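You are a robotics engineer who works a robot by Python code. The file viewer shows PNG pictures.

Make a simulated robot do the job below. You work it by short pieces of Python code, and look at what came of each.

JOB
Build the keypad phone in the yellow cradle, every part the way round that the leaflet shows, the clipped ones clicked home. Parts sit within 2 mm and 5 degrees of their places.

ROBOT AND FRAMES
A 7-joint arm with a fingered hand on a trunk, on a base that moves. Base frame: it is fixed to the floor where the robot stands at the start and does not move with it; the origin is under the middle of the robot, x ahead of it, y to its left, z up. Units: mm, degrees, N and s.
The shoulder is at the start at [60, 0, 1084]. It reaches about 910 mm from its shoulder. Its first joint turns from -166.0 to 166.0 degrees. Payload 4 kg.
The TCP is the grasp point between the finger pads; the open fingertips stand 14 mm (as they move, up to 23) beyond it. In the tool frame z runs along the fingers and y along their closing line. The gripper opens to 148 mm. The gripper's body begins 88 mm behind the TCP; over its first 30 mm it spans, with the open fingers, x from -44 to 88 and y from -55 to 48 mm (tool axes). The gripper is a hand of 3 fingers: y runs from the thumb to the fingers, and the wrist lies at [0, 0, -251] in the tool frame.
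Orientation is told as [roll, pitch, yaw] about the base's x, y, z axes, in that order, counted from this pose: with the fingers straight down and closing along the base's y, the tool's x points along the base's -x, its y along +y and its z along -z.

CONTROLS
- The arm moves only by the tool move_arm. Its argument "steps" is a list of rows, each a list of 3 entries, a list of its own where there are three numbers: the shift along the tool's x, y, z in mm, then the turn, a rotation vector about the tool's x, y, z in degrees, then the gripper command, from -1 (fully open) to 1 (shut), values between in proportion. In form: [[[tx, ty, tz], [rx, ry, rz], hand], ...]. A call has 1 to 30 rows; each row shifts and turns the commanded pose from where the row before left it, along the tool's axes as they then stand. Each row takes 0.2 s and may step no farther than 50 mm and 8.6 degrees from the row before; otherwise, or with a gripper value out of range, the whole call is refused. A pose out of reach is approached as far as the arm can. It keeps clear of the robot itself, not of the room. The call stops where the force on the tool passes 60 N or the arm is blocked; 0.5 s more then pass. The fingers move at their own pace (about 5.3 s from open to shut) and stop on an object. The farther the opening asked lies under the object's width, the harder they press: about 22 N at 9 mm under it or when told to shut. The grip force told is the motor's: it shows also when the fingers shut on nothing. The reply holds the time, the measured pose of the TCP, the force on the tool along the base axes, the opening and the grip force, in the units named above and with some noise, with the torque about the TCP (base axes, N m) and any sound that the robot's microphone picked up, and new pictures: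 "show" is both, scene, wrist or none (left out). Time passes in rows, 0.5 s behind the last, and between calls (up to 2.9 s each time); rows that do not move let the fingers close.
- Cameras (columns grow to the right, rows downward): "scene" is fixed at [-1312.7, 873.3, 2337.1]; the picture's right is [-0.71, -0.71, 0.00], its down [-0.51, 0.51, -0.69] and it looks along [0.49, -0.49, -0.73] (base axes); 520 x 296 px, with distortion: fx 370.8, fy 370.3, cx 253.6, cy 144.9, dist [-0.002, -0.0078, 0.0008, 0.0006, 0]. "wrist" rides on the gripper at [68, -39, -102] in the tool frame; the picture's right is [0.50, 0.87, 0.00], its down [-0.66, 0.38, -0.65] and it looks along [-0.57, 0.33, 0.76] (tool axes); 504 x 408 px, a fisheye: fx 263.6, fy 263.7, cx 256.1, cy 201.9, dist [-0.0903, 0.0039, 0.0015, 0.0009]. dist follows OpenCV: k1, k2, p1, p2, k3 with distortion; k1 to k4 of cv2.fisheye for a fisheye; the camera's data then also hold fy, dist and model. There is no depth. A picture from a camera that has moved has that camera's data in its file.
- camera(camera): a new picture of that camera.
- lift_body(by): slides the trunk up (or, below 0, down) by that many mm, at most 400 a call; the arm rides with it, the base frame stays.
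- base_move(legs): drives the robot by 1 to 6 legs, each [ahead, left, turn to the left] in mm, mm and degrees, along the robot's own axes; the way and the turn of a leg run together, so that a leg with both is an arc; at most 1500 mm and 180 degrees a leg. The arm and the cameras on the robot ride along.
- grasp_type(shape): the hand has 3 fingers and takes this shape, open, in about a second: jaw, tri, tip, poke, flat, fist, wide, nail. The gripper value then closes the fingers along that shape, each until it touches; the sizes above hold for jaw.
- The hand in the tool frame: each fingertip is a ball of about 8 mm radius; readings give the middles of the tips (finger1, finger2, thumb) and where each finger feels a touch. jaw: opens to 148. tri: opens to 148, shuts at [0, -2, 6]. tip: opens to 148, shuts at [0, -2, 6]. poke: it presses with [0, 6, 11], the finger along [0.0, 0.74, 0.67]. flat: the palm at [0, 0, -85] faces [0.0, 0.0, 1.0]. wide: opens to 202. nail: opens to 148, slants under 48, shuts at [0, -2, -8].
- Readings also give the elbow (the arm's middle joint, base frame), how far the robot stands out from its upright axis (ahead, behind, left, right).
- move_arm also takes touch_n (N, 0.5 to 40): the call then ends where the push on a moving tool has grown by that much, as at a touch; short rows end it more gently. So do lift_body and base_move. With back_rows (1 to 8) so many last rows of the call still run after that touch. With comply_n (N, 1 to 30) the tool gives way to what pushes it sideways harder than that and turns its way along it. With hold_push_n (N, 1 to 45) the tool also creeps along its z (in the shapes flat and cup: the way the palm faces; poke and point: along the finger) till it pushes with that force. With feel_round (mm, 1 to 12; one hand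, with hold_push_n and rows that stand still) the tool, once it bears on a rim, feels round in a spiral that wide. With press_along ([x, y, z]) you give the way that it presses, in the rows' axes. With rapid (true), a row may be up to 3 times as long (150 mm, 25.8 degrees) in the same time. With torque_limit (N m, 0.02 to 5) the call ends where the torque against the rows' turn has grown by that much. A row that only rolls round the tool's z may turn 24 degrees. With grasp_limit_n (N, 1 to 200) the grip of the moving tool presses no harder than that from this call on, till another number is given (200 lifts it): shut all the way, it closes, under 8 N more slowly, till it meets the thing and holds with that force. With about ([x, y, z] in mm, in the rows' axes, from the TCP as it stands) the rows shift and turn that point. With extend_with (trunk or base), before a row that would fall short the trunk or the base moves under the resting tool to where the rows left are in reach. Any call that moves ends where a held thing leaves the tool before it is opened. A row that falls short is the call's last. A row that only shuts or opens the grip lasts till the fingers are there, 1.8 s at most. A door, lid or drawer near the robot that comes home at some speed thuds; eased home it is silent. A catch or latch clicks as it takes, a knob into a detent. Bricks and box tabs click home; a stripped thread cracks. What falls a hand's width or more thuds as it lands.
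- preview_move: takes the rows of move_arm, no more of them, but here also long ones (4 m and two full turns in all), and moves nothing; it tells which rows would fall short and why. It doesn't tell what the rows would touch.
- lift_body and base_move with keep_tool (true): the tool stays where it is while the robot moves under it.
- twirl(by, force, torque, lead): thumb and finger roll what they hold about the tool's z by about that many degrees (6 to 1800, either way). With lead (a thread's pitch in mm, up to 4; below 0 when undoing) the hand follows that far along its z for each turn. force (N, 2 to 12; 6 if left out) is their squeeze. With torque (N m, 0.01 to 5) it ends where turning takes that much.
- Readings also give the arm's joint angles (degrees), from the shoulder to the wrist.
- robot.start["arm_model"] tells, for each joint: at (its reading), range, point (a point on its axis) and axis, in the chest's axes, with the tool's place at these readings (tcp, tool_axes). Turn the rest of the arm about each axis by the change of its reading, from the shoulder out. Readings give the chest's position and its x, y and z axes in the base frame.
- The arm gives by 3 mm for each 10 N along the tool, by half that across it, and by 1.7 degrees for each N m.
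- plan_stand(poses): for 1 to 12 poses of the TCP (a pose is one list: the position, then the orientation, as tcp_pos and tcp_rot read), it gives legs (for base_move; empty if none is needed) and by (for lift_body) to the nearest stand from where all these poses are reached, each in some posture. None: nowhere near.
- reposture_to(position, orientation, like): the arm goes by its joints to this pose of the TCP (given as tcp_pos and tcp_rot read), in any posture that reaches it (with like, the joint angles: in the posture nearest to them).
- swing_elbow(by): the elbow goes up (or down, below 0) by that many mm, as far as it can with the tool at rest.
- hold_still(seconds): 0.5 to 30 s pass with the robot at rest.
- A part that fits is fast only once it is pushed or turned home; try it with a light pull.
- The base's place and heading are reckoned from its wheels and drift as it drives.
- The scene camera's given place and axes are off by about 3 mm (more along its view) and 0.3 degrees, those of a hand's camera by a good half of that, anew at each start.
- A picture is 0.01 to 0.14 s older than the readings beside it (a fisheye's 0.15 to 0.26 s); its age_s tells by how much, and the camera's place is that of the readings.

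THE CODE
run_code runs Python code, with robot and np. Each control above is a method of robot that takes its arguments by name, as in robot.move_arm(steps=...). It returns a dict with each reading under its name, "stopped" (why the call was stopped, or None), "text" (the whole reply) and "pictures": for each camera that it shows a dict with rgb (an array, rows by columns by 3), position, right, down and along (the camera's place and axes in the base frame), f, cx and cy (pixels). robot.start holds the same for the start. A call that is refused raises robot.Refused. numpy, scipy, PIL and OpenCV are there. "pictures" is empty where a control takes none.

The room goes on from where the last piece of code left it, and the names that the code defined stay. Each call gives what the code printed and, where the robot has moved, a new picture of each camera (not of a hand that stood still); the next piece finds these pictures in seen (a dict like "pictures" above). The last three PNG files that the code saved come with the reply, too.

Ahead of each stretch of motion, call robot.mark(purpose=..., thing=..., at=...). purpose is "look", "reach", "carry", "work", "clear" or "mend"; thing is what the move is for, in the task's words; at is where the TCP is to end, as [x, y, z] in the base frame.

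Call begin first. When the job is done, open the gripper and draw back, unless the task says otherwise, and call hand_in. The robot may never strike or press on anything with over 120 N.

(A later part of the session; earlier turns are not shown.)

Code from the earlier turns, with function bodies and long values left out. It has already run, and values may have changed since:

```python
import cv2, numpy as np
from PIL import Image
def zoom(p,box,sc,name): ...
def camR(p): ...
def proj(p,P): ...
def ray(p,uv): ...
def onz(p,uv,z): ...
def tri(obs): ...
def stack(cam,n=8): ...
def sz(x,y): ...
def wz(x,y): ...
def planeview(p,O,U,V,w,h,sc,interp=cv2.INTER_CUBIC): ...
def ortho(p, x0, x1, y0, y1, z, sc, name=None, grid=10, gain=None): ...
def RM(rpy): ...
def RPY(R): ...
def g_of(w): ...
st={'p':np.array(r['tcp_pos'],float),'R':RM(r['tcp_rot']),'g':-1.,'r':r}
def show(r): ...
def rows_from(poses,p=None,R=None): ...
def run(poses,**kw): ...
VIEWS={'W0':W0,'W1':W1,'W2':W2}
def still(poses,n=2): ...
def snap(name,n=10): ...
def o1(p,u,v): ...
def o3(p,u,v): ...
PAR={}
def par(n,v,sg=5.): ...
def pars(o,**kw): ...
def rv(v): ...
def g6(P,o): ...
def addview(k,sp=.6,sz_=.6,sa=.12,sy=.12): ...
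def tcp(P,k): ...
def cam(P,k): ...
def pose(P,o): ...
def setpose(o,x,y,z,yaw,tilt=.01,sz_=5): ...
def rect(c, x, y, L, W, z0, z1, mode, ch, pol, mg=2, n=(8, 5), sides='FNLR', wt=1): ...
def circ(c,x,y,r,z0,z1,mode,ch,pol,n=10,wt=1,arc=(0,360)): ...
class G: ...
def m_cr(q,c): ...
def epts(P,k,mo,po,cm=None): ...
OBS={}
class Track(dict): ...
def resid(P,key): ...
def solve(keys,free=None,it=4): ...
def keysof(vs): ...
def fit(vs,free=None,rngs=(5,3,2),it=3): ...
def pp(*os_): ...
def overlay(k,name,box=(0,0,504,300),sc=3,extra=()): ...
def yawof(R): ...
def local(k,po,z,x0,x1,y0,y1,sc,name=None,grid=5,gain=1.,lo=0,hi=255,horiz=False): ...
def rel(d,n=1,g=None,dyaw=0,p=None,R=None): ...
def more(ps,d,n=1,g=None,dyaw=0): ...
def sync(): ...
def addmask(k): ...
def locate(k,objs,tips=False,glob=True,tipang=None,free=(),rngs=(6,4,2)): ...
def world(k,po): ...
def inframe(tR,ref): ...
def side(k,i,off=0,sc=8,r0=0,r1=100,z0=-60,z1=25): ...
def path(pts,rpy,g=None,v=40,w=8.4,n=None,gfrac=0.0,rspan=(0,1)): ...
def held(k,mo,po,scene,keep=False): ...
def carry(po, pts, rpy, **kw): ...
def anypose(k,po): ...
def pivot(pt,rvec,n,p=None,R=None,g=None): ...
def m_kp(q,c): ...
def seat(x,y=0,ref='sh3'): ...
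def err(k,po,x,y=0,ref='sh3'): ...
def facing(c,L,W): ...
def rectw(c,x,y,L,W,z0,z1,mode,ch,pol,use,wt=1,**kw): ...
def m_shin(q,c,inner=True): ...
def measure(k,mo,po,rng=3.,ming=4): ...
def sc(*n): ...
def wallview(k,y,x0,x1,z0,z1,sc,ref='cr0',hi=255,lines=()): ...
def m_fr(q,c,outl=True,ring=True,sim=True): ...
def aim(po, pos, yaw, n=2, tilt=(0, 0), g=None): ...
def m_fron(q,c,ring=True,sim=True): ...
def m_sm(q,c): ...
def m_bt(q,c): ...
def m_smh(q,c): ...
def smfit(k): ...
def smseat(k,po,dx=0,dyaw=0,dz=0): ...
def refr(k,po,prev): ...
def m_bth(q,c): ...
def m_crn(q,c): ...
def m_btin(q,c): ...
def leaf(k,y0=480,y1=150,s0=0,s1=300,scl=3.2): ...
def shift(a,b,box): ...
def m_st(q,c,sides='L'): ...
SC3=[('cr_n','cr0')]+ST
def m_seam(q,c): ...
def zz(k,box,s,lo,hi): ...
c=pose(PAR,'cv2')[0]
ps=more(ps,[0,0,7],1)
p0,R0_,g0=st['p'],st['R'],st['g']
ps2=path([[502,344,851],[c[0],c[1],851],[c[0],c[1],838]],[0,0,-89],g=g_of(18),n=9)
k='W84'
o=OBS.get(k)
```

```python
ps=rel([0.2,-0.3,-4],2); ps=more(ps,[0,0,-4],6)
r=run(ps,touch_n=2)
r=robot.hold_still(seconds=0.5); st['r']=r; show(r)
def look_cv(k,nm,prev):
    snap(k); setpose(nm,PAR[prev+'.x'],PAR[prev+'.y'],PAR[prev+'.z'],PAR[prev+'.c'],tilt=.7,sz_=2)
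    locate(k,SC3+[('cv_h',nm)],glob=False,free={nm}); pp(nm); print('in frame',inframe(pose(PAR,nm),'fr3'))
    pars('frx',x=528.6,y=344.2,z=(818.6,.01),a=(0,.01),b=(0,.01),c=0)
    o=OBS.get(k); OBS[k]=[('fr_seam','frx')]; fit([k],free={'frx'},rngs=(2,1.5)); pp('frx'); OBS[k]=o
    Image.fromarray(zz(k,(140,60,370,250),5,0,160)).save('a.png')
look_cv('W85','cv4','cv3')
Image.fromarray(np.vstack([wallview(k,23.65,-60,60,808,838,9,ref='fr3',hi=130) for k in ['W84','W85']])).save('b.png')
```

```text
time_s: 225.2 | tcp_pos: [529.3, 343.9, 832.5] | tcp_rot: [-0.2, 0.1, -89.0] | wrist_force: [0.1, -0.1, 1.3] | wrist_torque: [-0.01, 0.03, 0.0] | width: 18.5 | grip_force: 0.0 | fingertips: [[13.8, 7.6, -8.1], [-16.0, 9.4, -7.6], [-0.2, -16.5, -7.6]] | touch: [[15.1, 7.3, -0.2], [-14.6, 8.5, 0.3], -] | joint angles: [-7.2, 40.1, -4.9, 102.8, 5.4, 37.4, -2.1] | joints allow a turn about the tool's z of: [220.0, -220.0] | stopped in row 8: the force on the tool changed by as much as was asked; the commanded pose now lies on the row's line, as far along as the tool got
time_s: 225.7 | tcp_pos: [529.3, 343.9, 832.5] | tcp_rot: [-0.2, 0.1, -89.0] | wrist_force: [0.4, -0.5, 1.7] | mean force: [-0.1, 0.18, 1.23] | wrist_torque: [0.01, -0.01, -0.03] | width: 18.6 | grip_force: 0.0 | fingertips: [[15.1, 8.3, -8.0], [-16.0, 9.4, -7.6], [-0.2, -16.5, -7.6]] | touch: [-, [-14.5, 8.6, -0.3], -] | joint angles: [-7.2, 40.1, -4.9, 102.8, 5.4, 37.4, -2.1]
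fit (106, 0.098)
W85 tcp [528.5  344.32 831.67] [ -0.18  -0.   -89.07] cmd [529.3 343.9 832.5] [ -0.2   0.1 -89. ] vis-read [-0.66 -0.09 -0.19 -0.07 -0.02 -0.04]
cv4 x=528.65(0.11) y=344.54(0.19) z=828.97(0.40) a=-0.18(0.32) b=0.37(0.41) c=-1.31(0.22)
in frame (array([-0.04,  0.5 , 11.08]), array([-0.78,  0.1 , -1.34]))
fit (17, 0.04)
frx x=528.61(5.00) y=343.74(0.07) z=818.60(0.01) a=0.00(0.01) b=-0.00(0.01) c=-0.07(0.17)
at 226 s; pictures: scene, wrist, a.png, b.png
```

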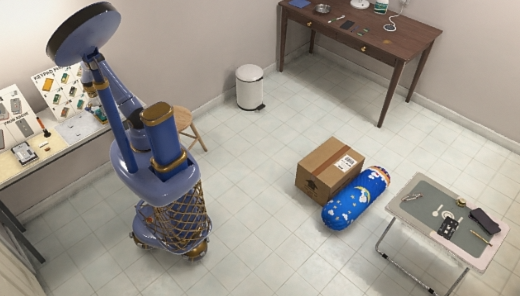

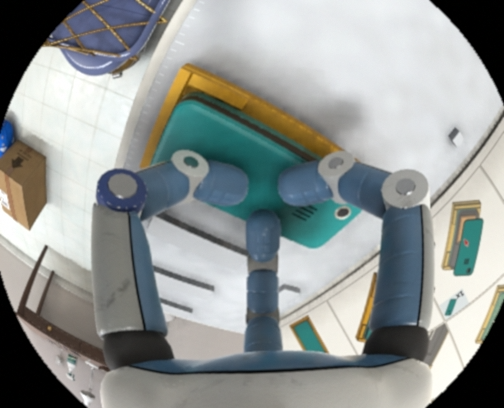

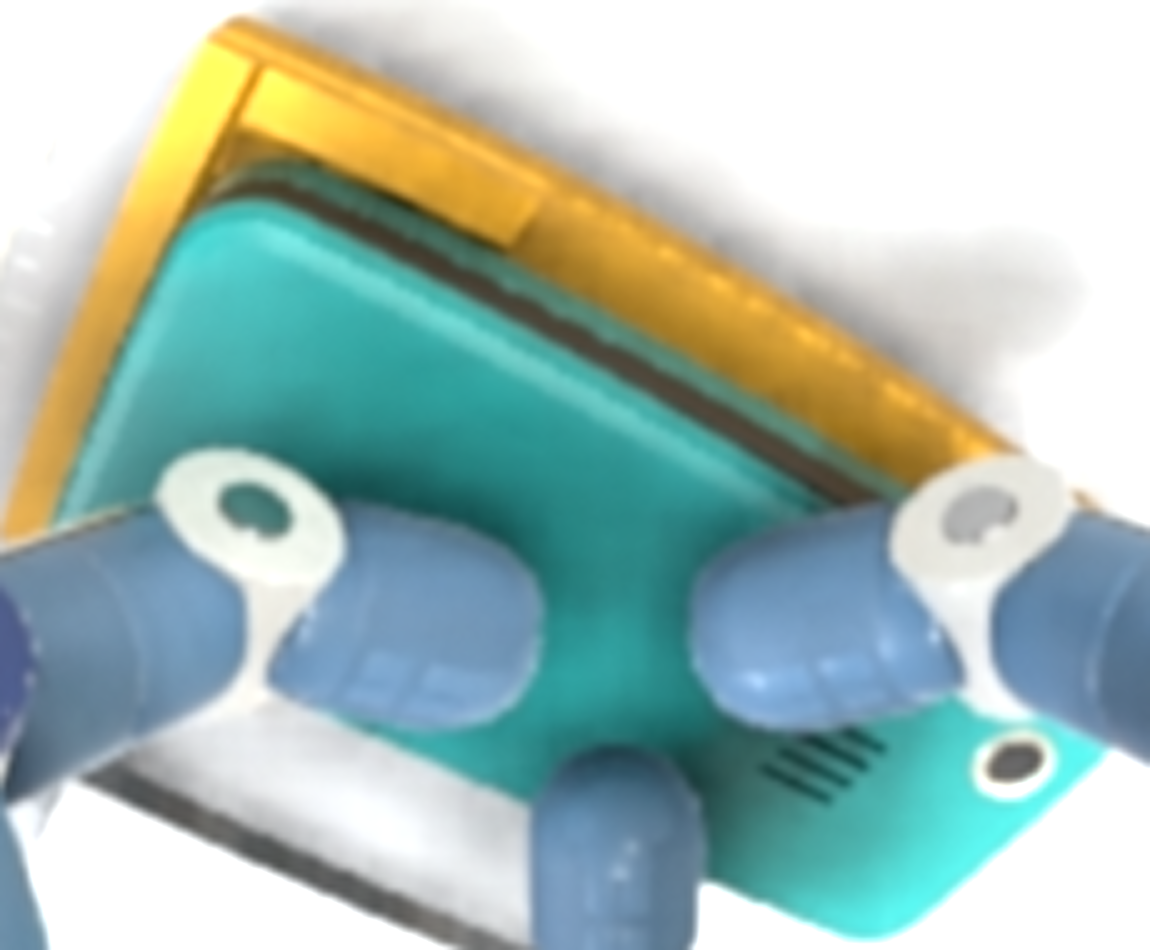

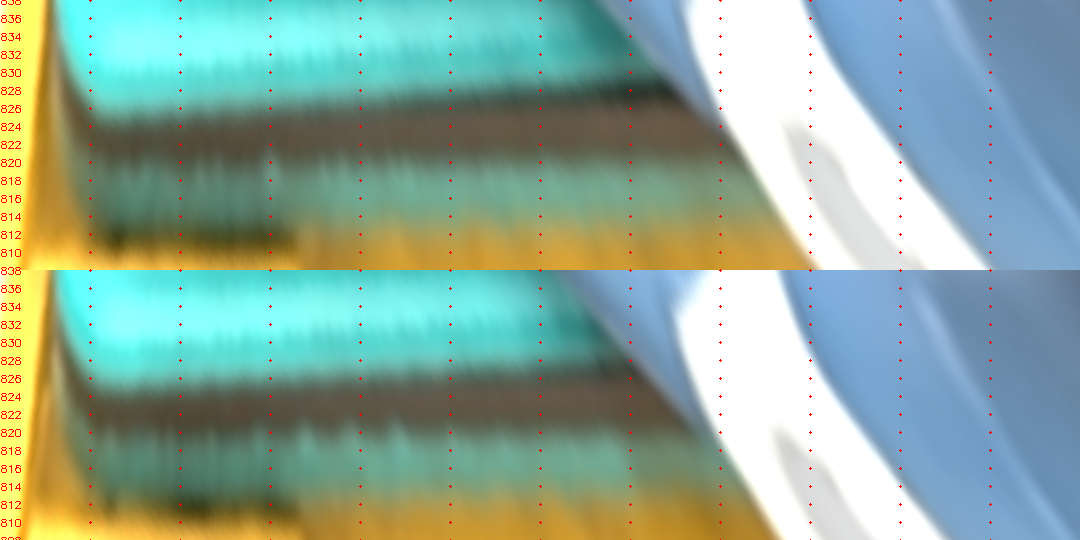

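```python
ps=rel([0,0,-0.4],1); ps=more(ps,[0,-0.5,-0.1],3,dyaw=1.5)
r=run(still(ps,3),touch_n=8)
look_cv('W86','cv5','cv4')
Image.fromarray(np.vstack([wallview(k,23.65,-60,60,808,838,9,ref='fr3',hi=130) for k in ['W85','W86']])).save('b.png')
```

```text
time_s: 227.2 | tcp_pos: [528.7, 343.1, 831.9] | tcp_rot: [0.0, 0.2, -87.7] | wrist_force: [-0.8, -0.1, 0.8] | mean force: [0.17, -0.01, 0.39] | wrist_torque: [0.02, -0.02, 0.03] | width: 18.7 | grip_force: 0.0 | fingertips: [[15.1, 8.3, -8.0], [-15.2, 8.0, -8.0], [-0.2, -16.5, -7.6]] | joint angles: [-6.9, 40.2, -4.6, 102.8, 5.0, 37.3, -3.2] | joints allow a turn about the tool's z of: [220.0, -220.0] | heard: snap
fit (107, 0.071)
W86 tcp [528.79 343.24 831.35] [ -0.08   0.02 -87.85] cmd [528.5  343.82 831.17] [ -0.18  -0.   -87.57] vis-read [ 0.25 -0.19 -0.09 -0.04 -0.01 -0.1 ]
cv5 x=528.48(0.11) y=344.59(0.18) z=828.19(0.40) a=0.10(0.32) b=0.38(0.42) c=-0.30(0.21)
in frame (array([-0.2 ,  0.55, 10.3 ]), array([-0.5 ,  0.12, -0.33]))
fit (17, 0.041)
frx x=528.60(5.00) y=343.73(0.07) z=818.60(0.01) a=0.00(0.01) b=-0.00(0.01) c=-0.09(0.17)
at 227 s; pictures: scene, wrist, a.png, b.png
```

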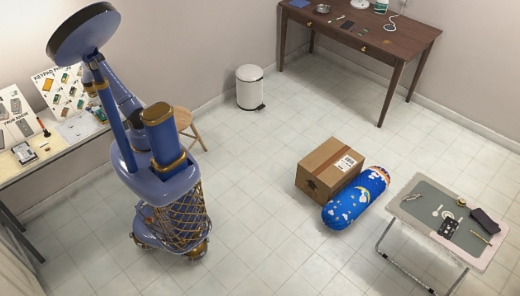

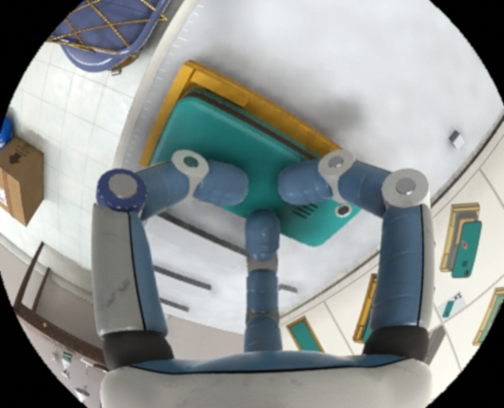

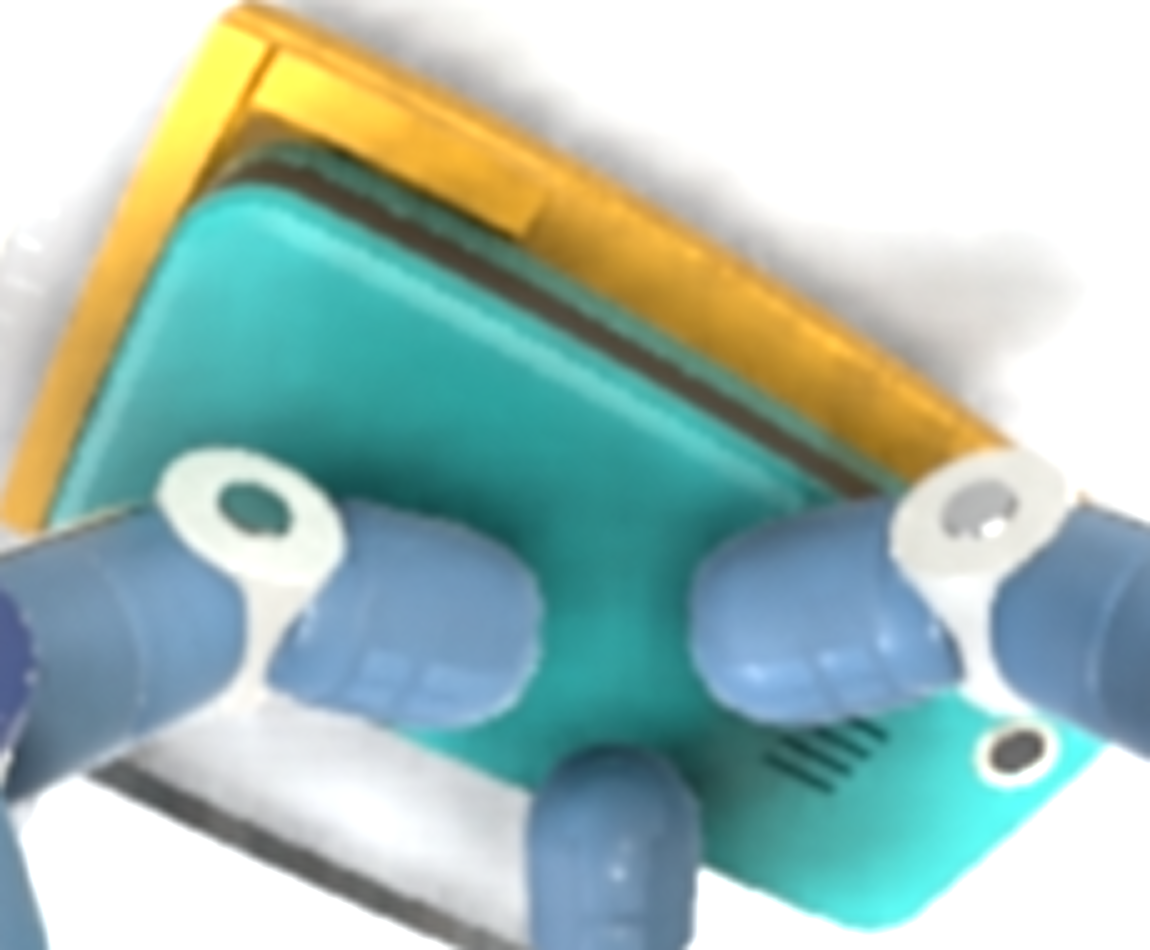

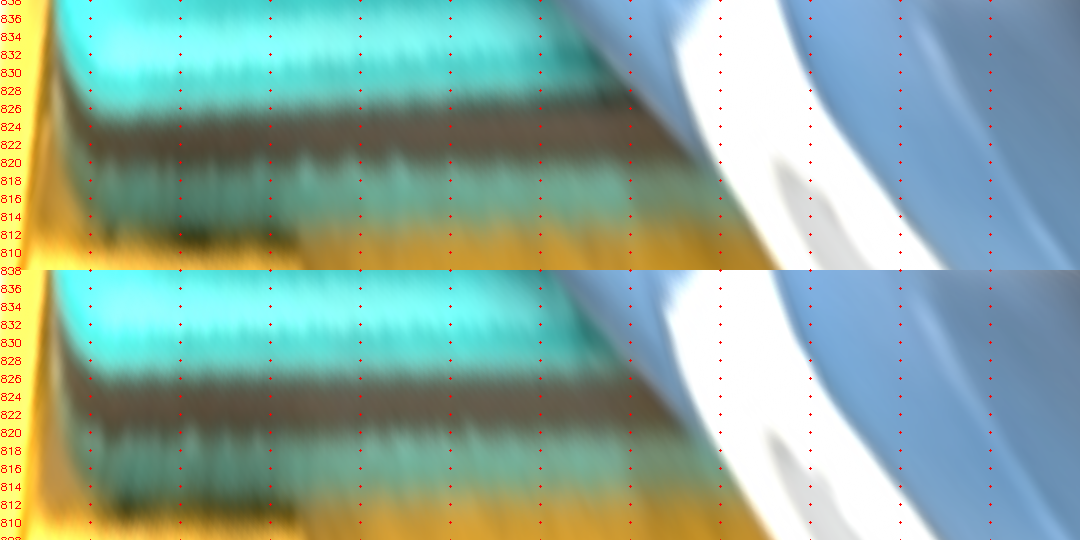

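```python
robot.mark(purpose='work',thing='back cover',at=[528.8,343.5,829.5])
ps=rel([0,0.3,-11],6)
r=run(ps,touch_n=19)
r=robot.hold_still(seconds=0.5); st['r']=r; show(r)
look_cv('W87','cv6','cv5')
Image.fromarray(np.vstack([wallview(k,23.65,-60,60,808,838,9,ref='fr3',hi=130) for k in ['W86','W87']])).save('b.png')
```

```text
time_s: 229.0 | tcp_pos: [529.7, 342.8, 828.7] | tcp_rot: [-0.1, 0.2, -87.7] | wrist_force: [-1.0, 0.2, -0.7] | wrist_torque: [-0.01, -0.04, 0.0] | width: 17.0 | grip_force: 4.8 | fingertips: [[10.7, 6.2, -11.1], [-11.2, 6.0, -11.5], [-0.1, -15.6, -10.1]] | joint angles: [-6.8, 40.4, -4.6, 102.7, 5.0, 37.1, -3.2] | joints allow a turn about the tool's z of: [220.0, -220.0] | stopped in row 6: the force on the tool changed by as much as was asked; the commanded pose now lies on the row's line, as far along as the tool got
time_s: 229.5 | tcp_pos: [529.5, 342.6, 829.6] | tcp_rot: [0.0, 0.2, -87.7] | wrist_force: [-0.1, 0.1, 2.5] | mean force: [0.32, 0.16, 1.06] | wrist_torque: [0.02, 0.0, 0.04] | width: 16.9 | grip_force: 0.0 | fingertips: [[12.9, 7.4, -9.7], [-13.0, 7.9, -9.9], [0.0, -16.3, -9.5]] | touch: [[14.6, 7.5, -1.0], [-12.6, 7.7, -1.1], [-0.3, -14.7, -1.2]] | joint angles: [-6.9, 40.4, -4.6, 102.7, 5.0, 37.1, -3.2]
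fit (104, 0.087)
W87 tcp [529.03 343.45 829.3 ] [ -0.02   0.04 -87.75] cmd [529.7 342.8 828.7] [ -0.1   0.2 -87.7] vis-read [ 0.1   0.44 -0.28 -0.07 -0.01  0.02]
cv6 x=528.75(0.11) y=344.73(0.19) z=828.34(0.42) a=0.11(0.35) b=0.23(0.43) c=-0.14(0.22)
in frame (array([ 0.06,  0.69, 10.44]), array([-0.5 , -0.03, -0.17]))
fit (17, 0.026)
frx x=528.61(5.00) y=343.75(0.06) z=818.60(0.01) a=0.00(0.01) b=0.00(0.01) c=-0.04(0.17)
at 230 s; pictures: scene, wrist, a.png, b.png
```

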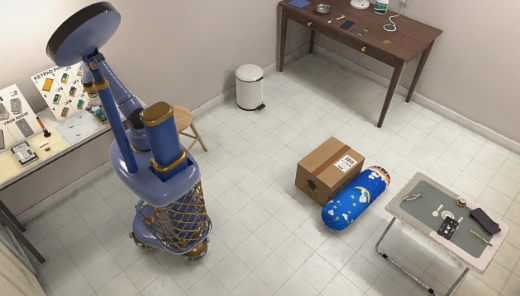

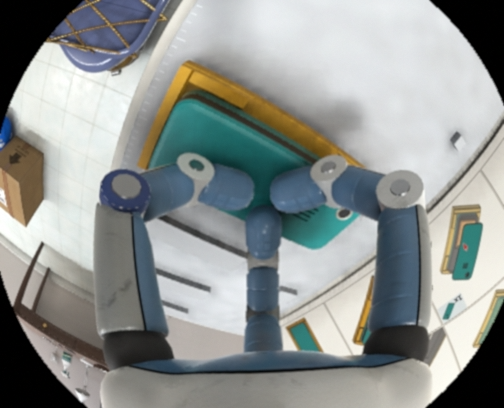

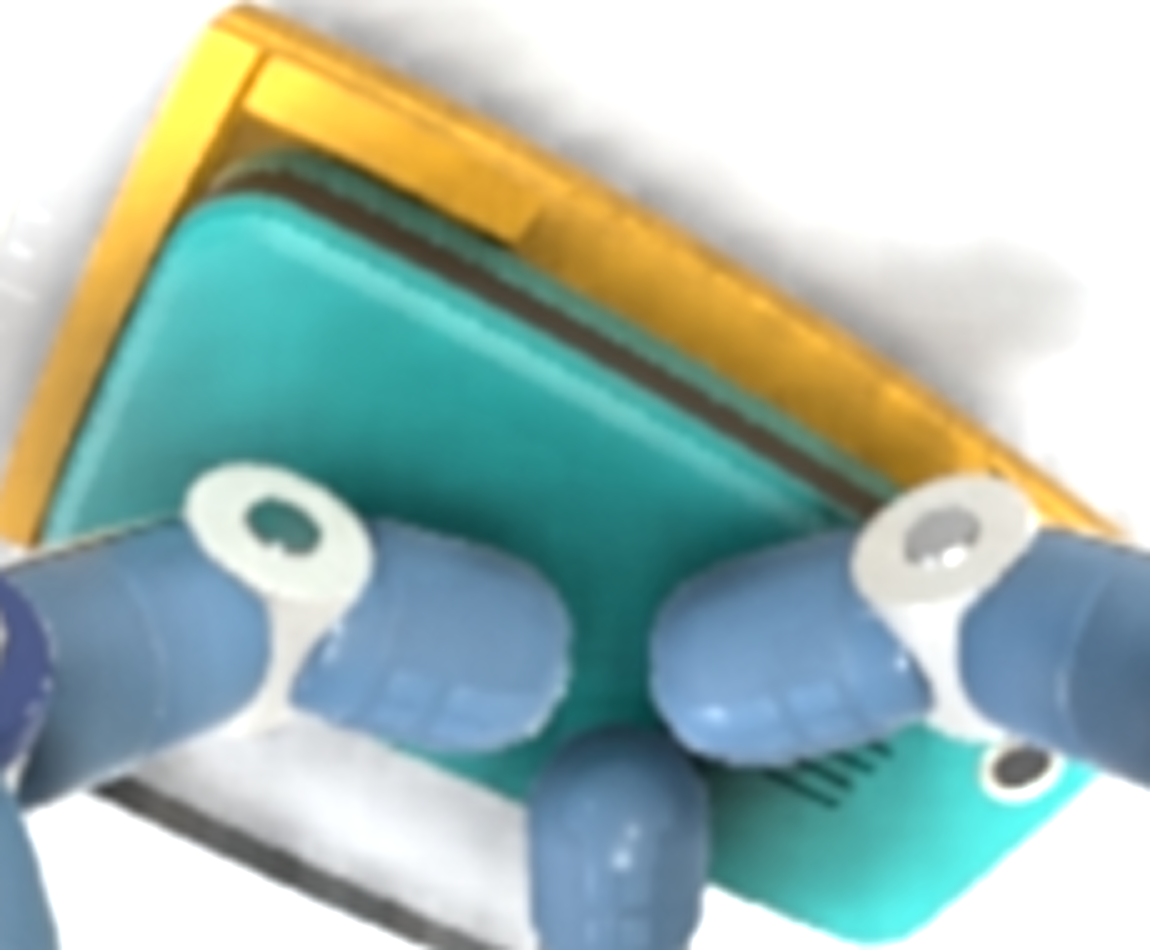

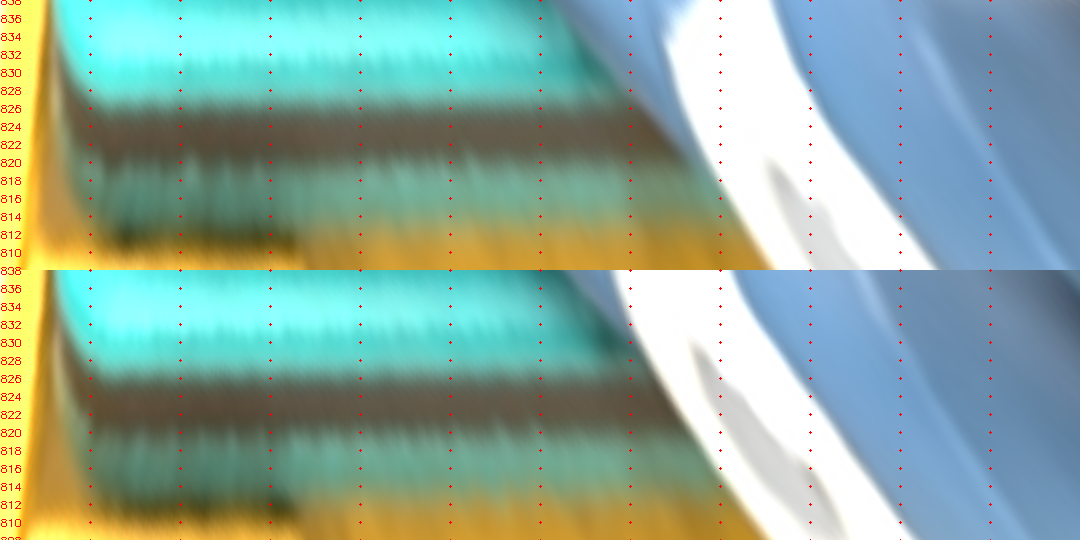

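```python
robot.mark(purpose='clear',thing='keypad phone',at=[495,385,905])
ps=path([[st['p'][0],st['p'][1],875],[495,385,905]],[0,0,-88],g=-1,n=9,gfrac=.3)
r=run(still(ps,8))
snap('W88'); setpose('cv7',PAR['cv6.x'],PAR['cv6.y'],PAR['cv6.z'],0,tilt=3)
locate('W88',SC3+[('cv_h','cv7')],glob=False,free={'cv7'}); pp('cv7'); print(inframe(pose(PAR,'cv7'),'fr3'),inframe(pose(PAR,'cv7'),'cr0'))
zoom(VIEWS['W88'],(170,40,400,230),5,'a.png')
Image.fromarray(wallview('W88',23.65,-60,60,804,838,9,ref='fr3',hi=180)).save('b.png')
Image.fromarray(cv2.resize(robot.camera(camera='scene')['pictures']['scene']['rgb'][40:200,0:200],None,fx=5,fy=5,interpolation=cv2.INTER_CUBIC)).save('c.png')
```

```text
time_s: 233.1 | tcp_pos: [496.0, 384.5, 905.5] | tcp_rot: [0.0, 0.2, -87.7] | wrist_force: [0.3, -0.2, -0.4] | mean force: [-0.22, 0.12, -0.12] | wrist_torque: [0.02, -0.02, -0.01] | width: 148.1 | grip_force: 0.1 | fingertips: [[70.9, 41.2, 5.9], [-70.7, 41.9, 6.0], [0.3, -82.5, 6.1]] | joint angles: [-13.2, 27.9, -5.1, 108.4, 3.6, 43.9, 3.5] | joints allow a turn about the tool's z of: [220.0, -230.0]
fit (152, 0.059)
W88 tcp [495.5  385.27 906.5 ] [ -0.07   0.03 -87.78] cmd [495. 385. 905.] [  0.   0. -88.] vis-read [ 0.16 -0.1   0.46 -0.09  0.01 -0.06]
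cv7 x=529.14(0.21) y=344.98(0.43) z=828.91(0.79) a=0.45(0.46) b=0.39(0.52) c=-0.44(0.30)
(array([ 0.45,  0.95, 11.01]), array([-0.16,  0.13, -0.47])) (array([ 0.17,  0.49, 26.52]), array([ 0.45,  0.4 , -0.22]))
at 233 s; pictures: scene, wrist, a.png, b.png, c.png
```

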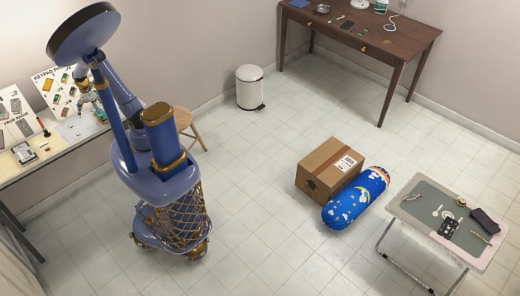

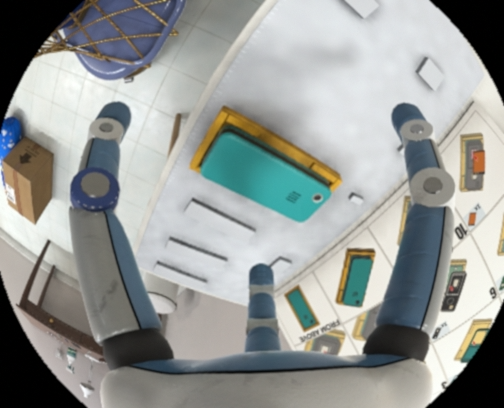

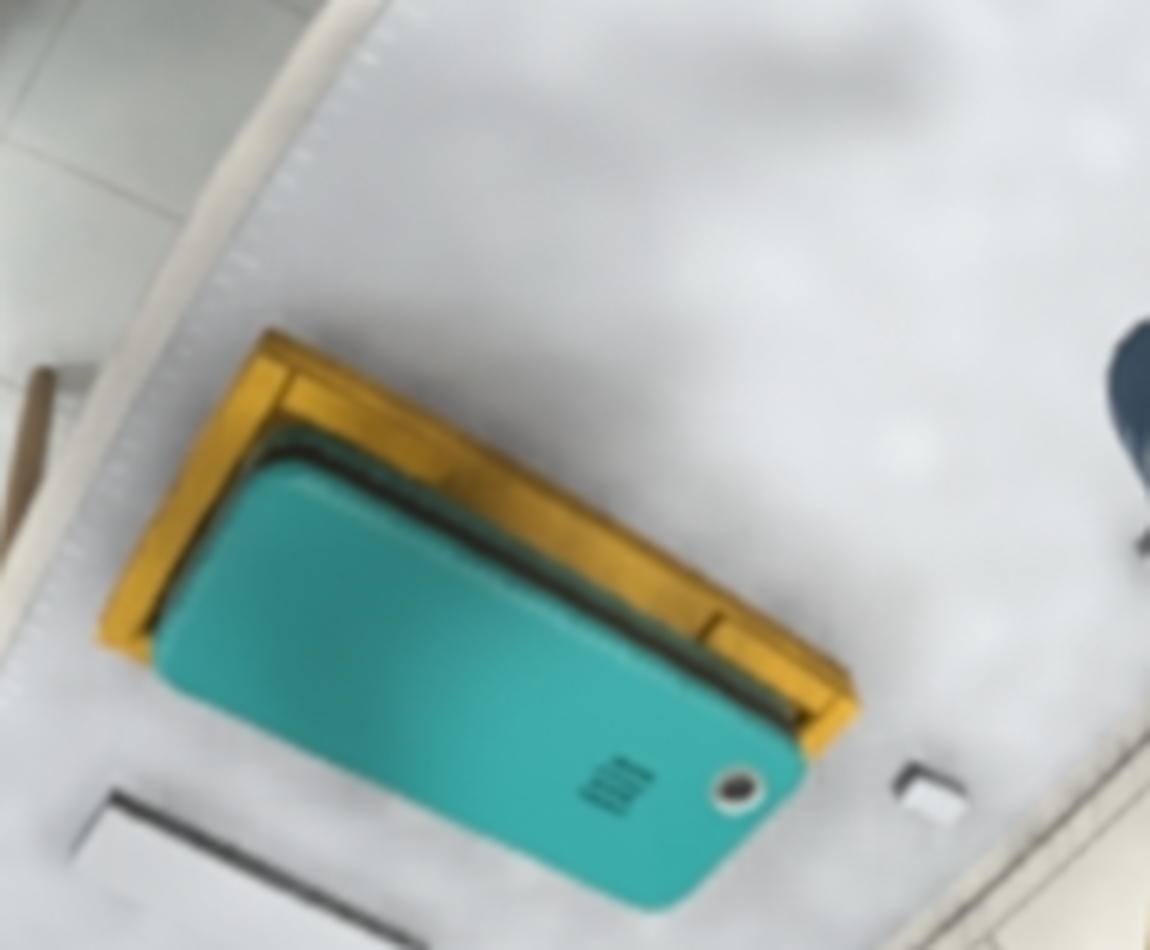

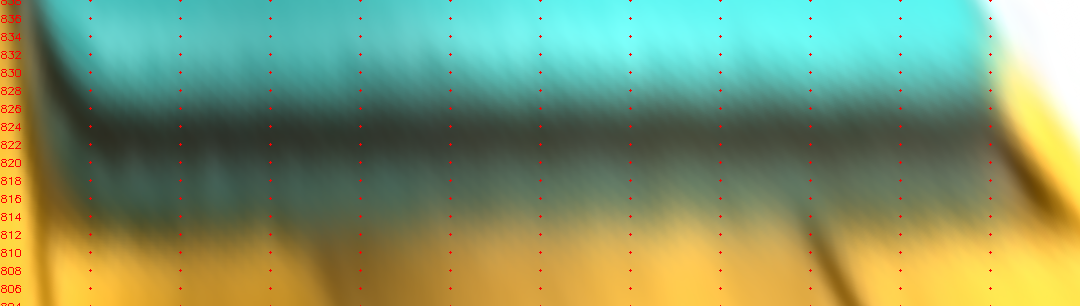

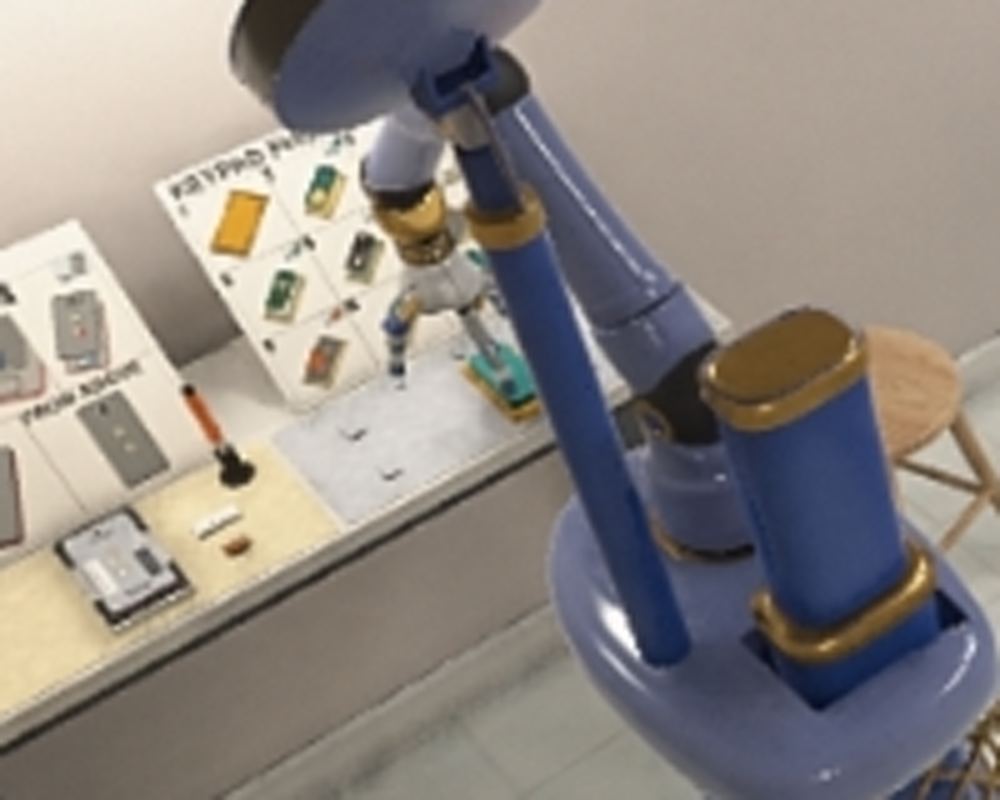

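```python
robot.mark(purpose='clear',thing='keypad phone',at=[460,395,965])
r=run(still(path([[460,395,965]],[0,0,-88],n=5),2))
snap('W89'); zoom(VIEWS['W89'],(0,0,504,408),2,'a.png')
```

```text
time_s: 234.6 | tcp_pos: [459.4, 394.9, 963.9] | tcp_rot: [0.0, 0.1, -87.7] | wrist_force: [-0.3, -0.2, -0.5] | mean force: [-0.09, -0.19, -0.22] | wrist_torque: [0.0, -0.01, 0.02] | width: 148.1 | grip_force: 0.0 | fingertips: [[70.9, 41.2, 5.9], [-70.7, 41.9, 6.0], [0.3, -82.5, 6.1]] | joint angles: [-15.7, 17.3, -5.3, 112.7, 2.1, 50.0, 6.8] | joints allow a turn about the tool's z of: [220.0, -230.0]
at 235 s; pictures: scene, wrist, a.png
```

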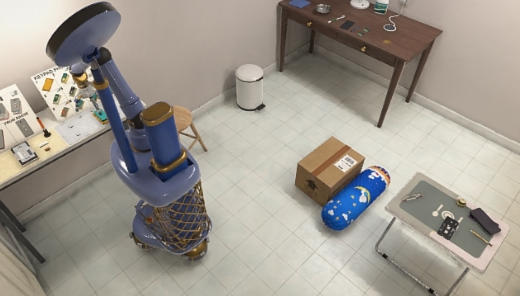

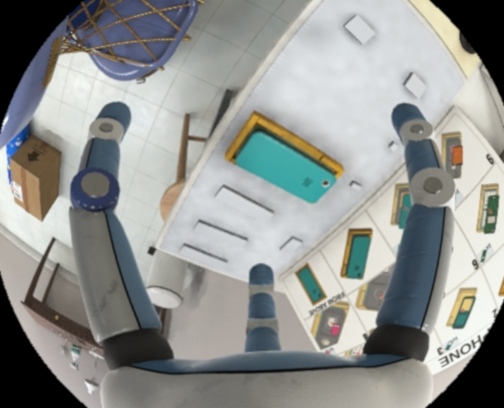

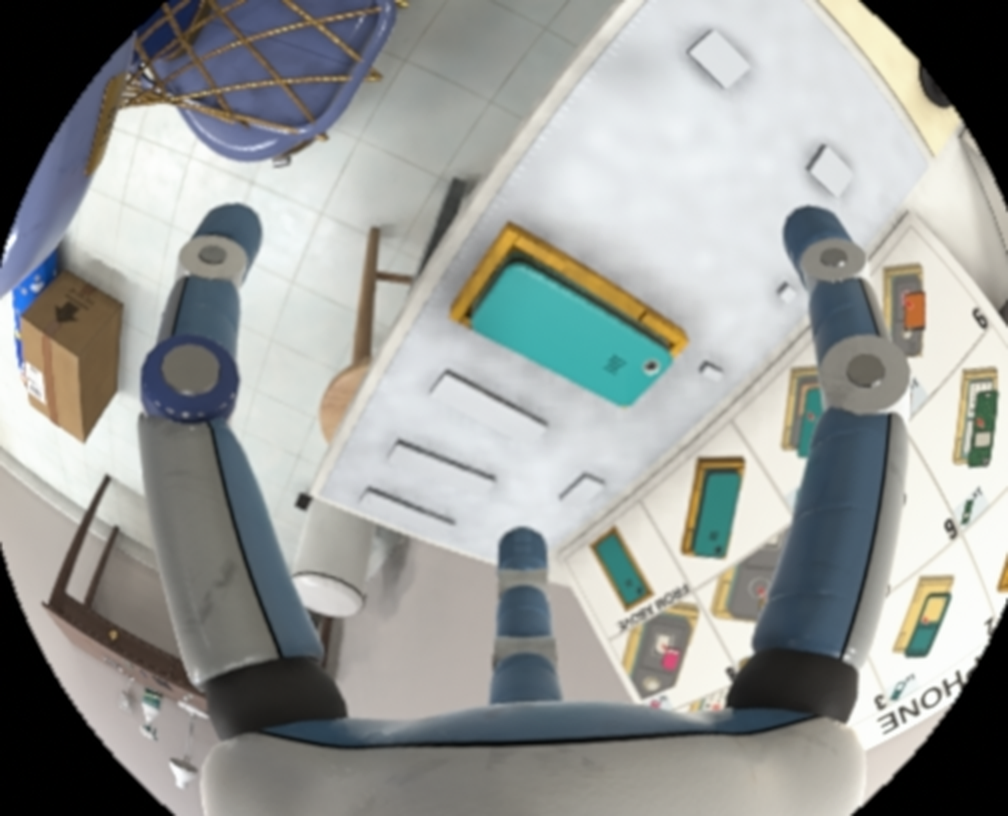

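Request:
hand_in()

```text
Handed in.
```

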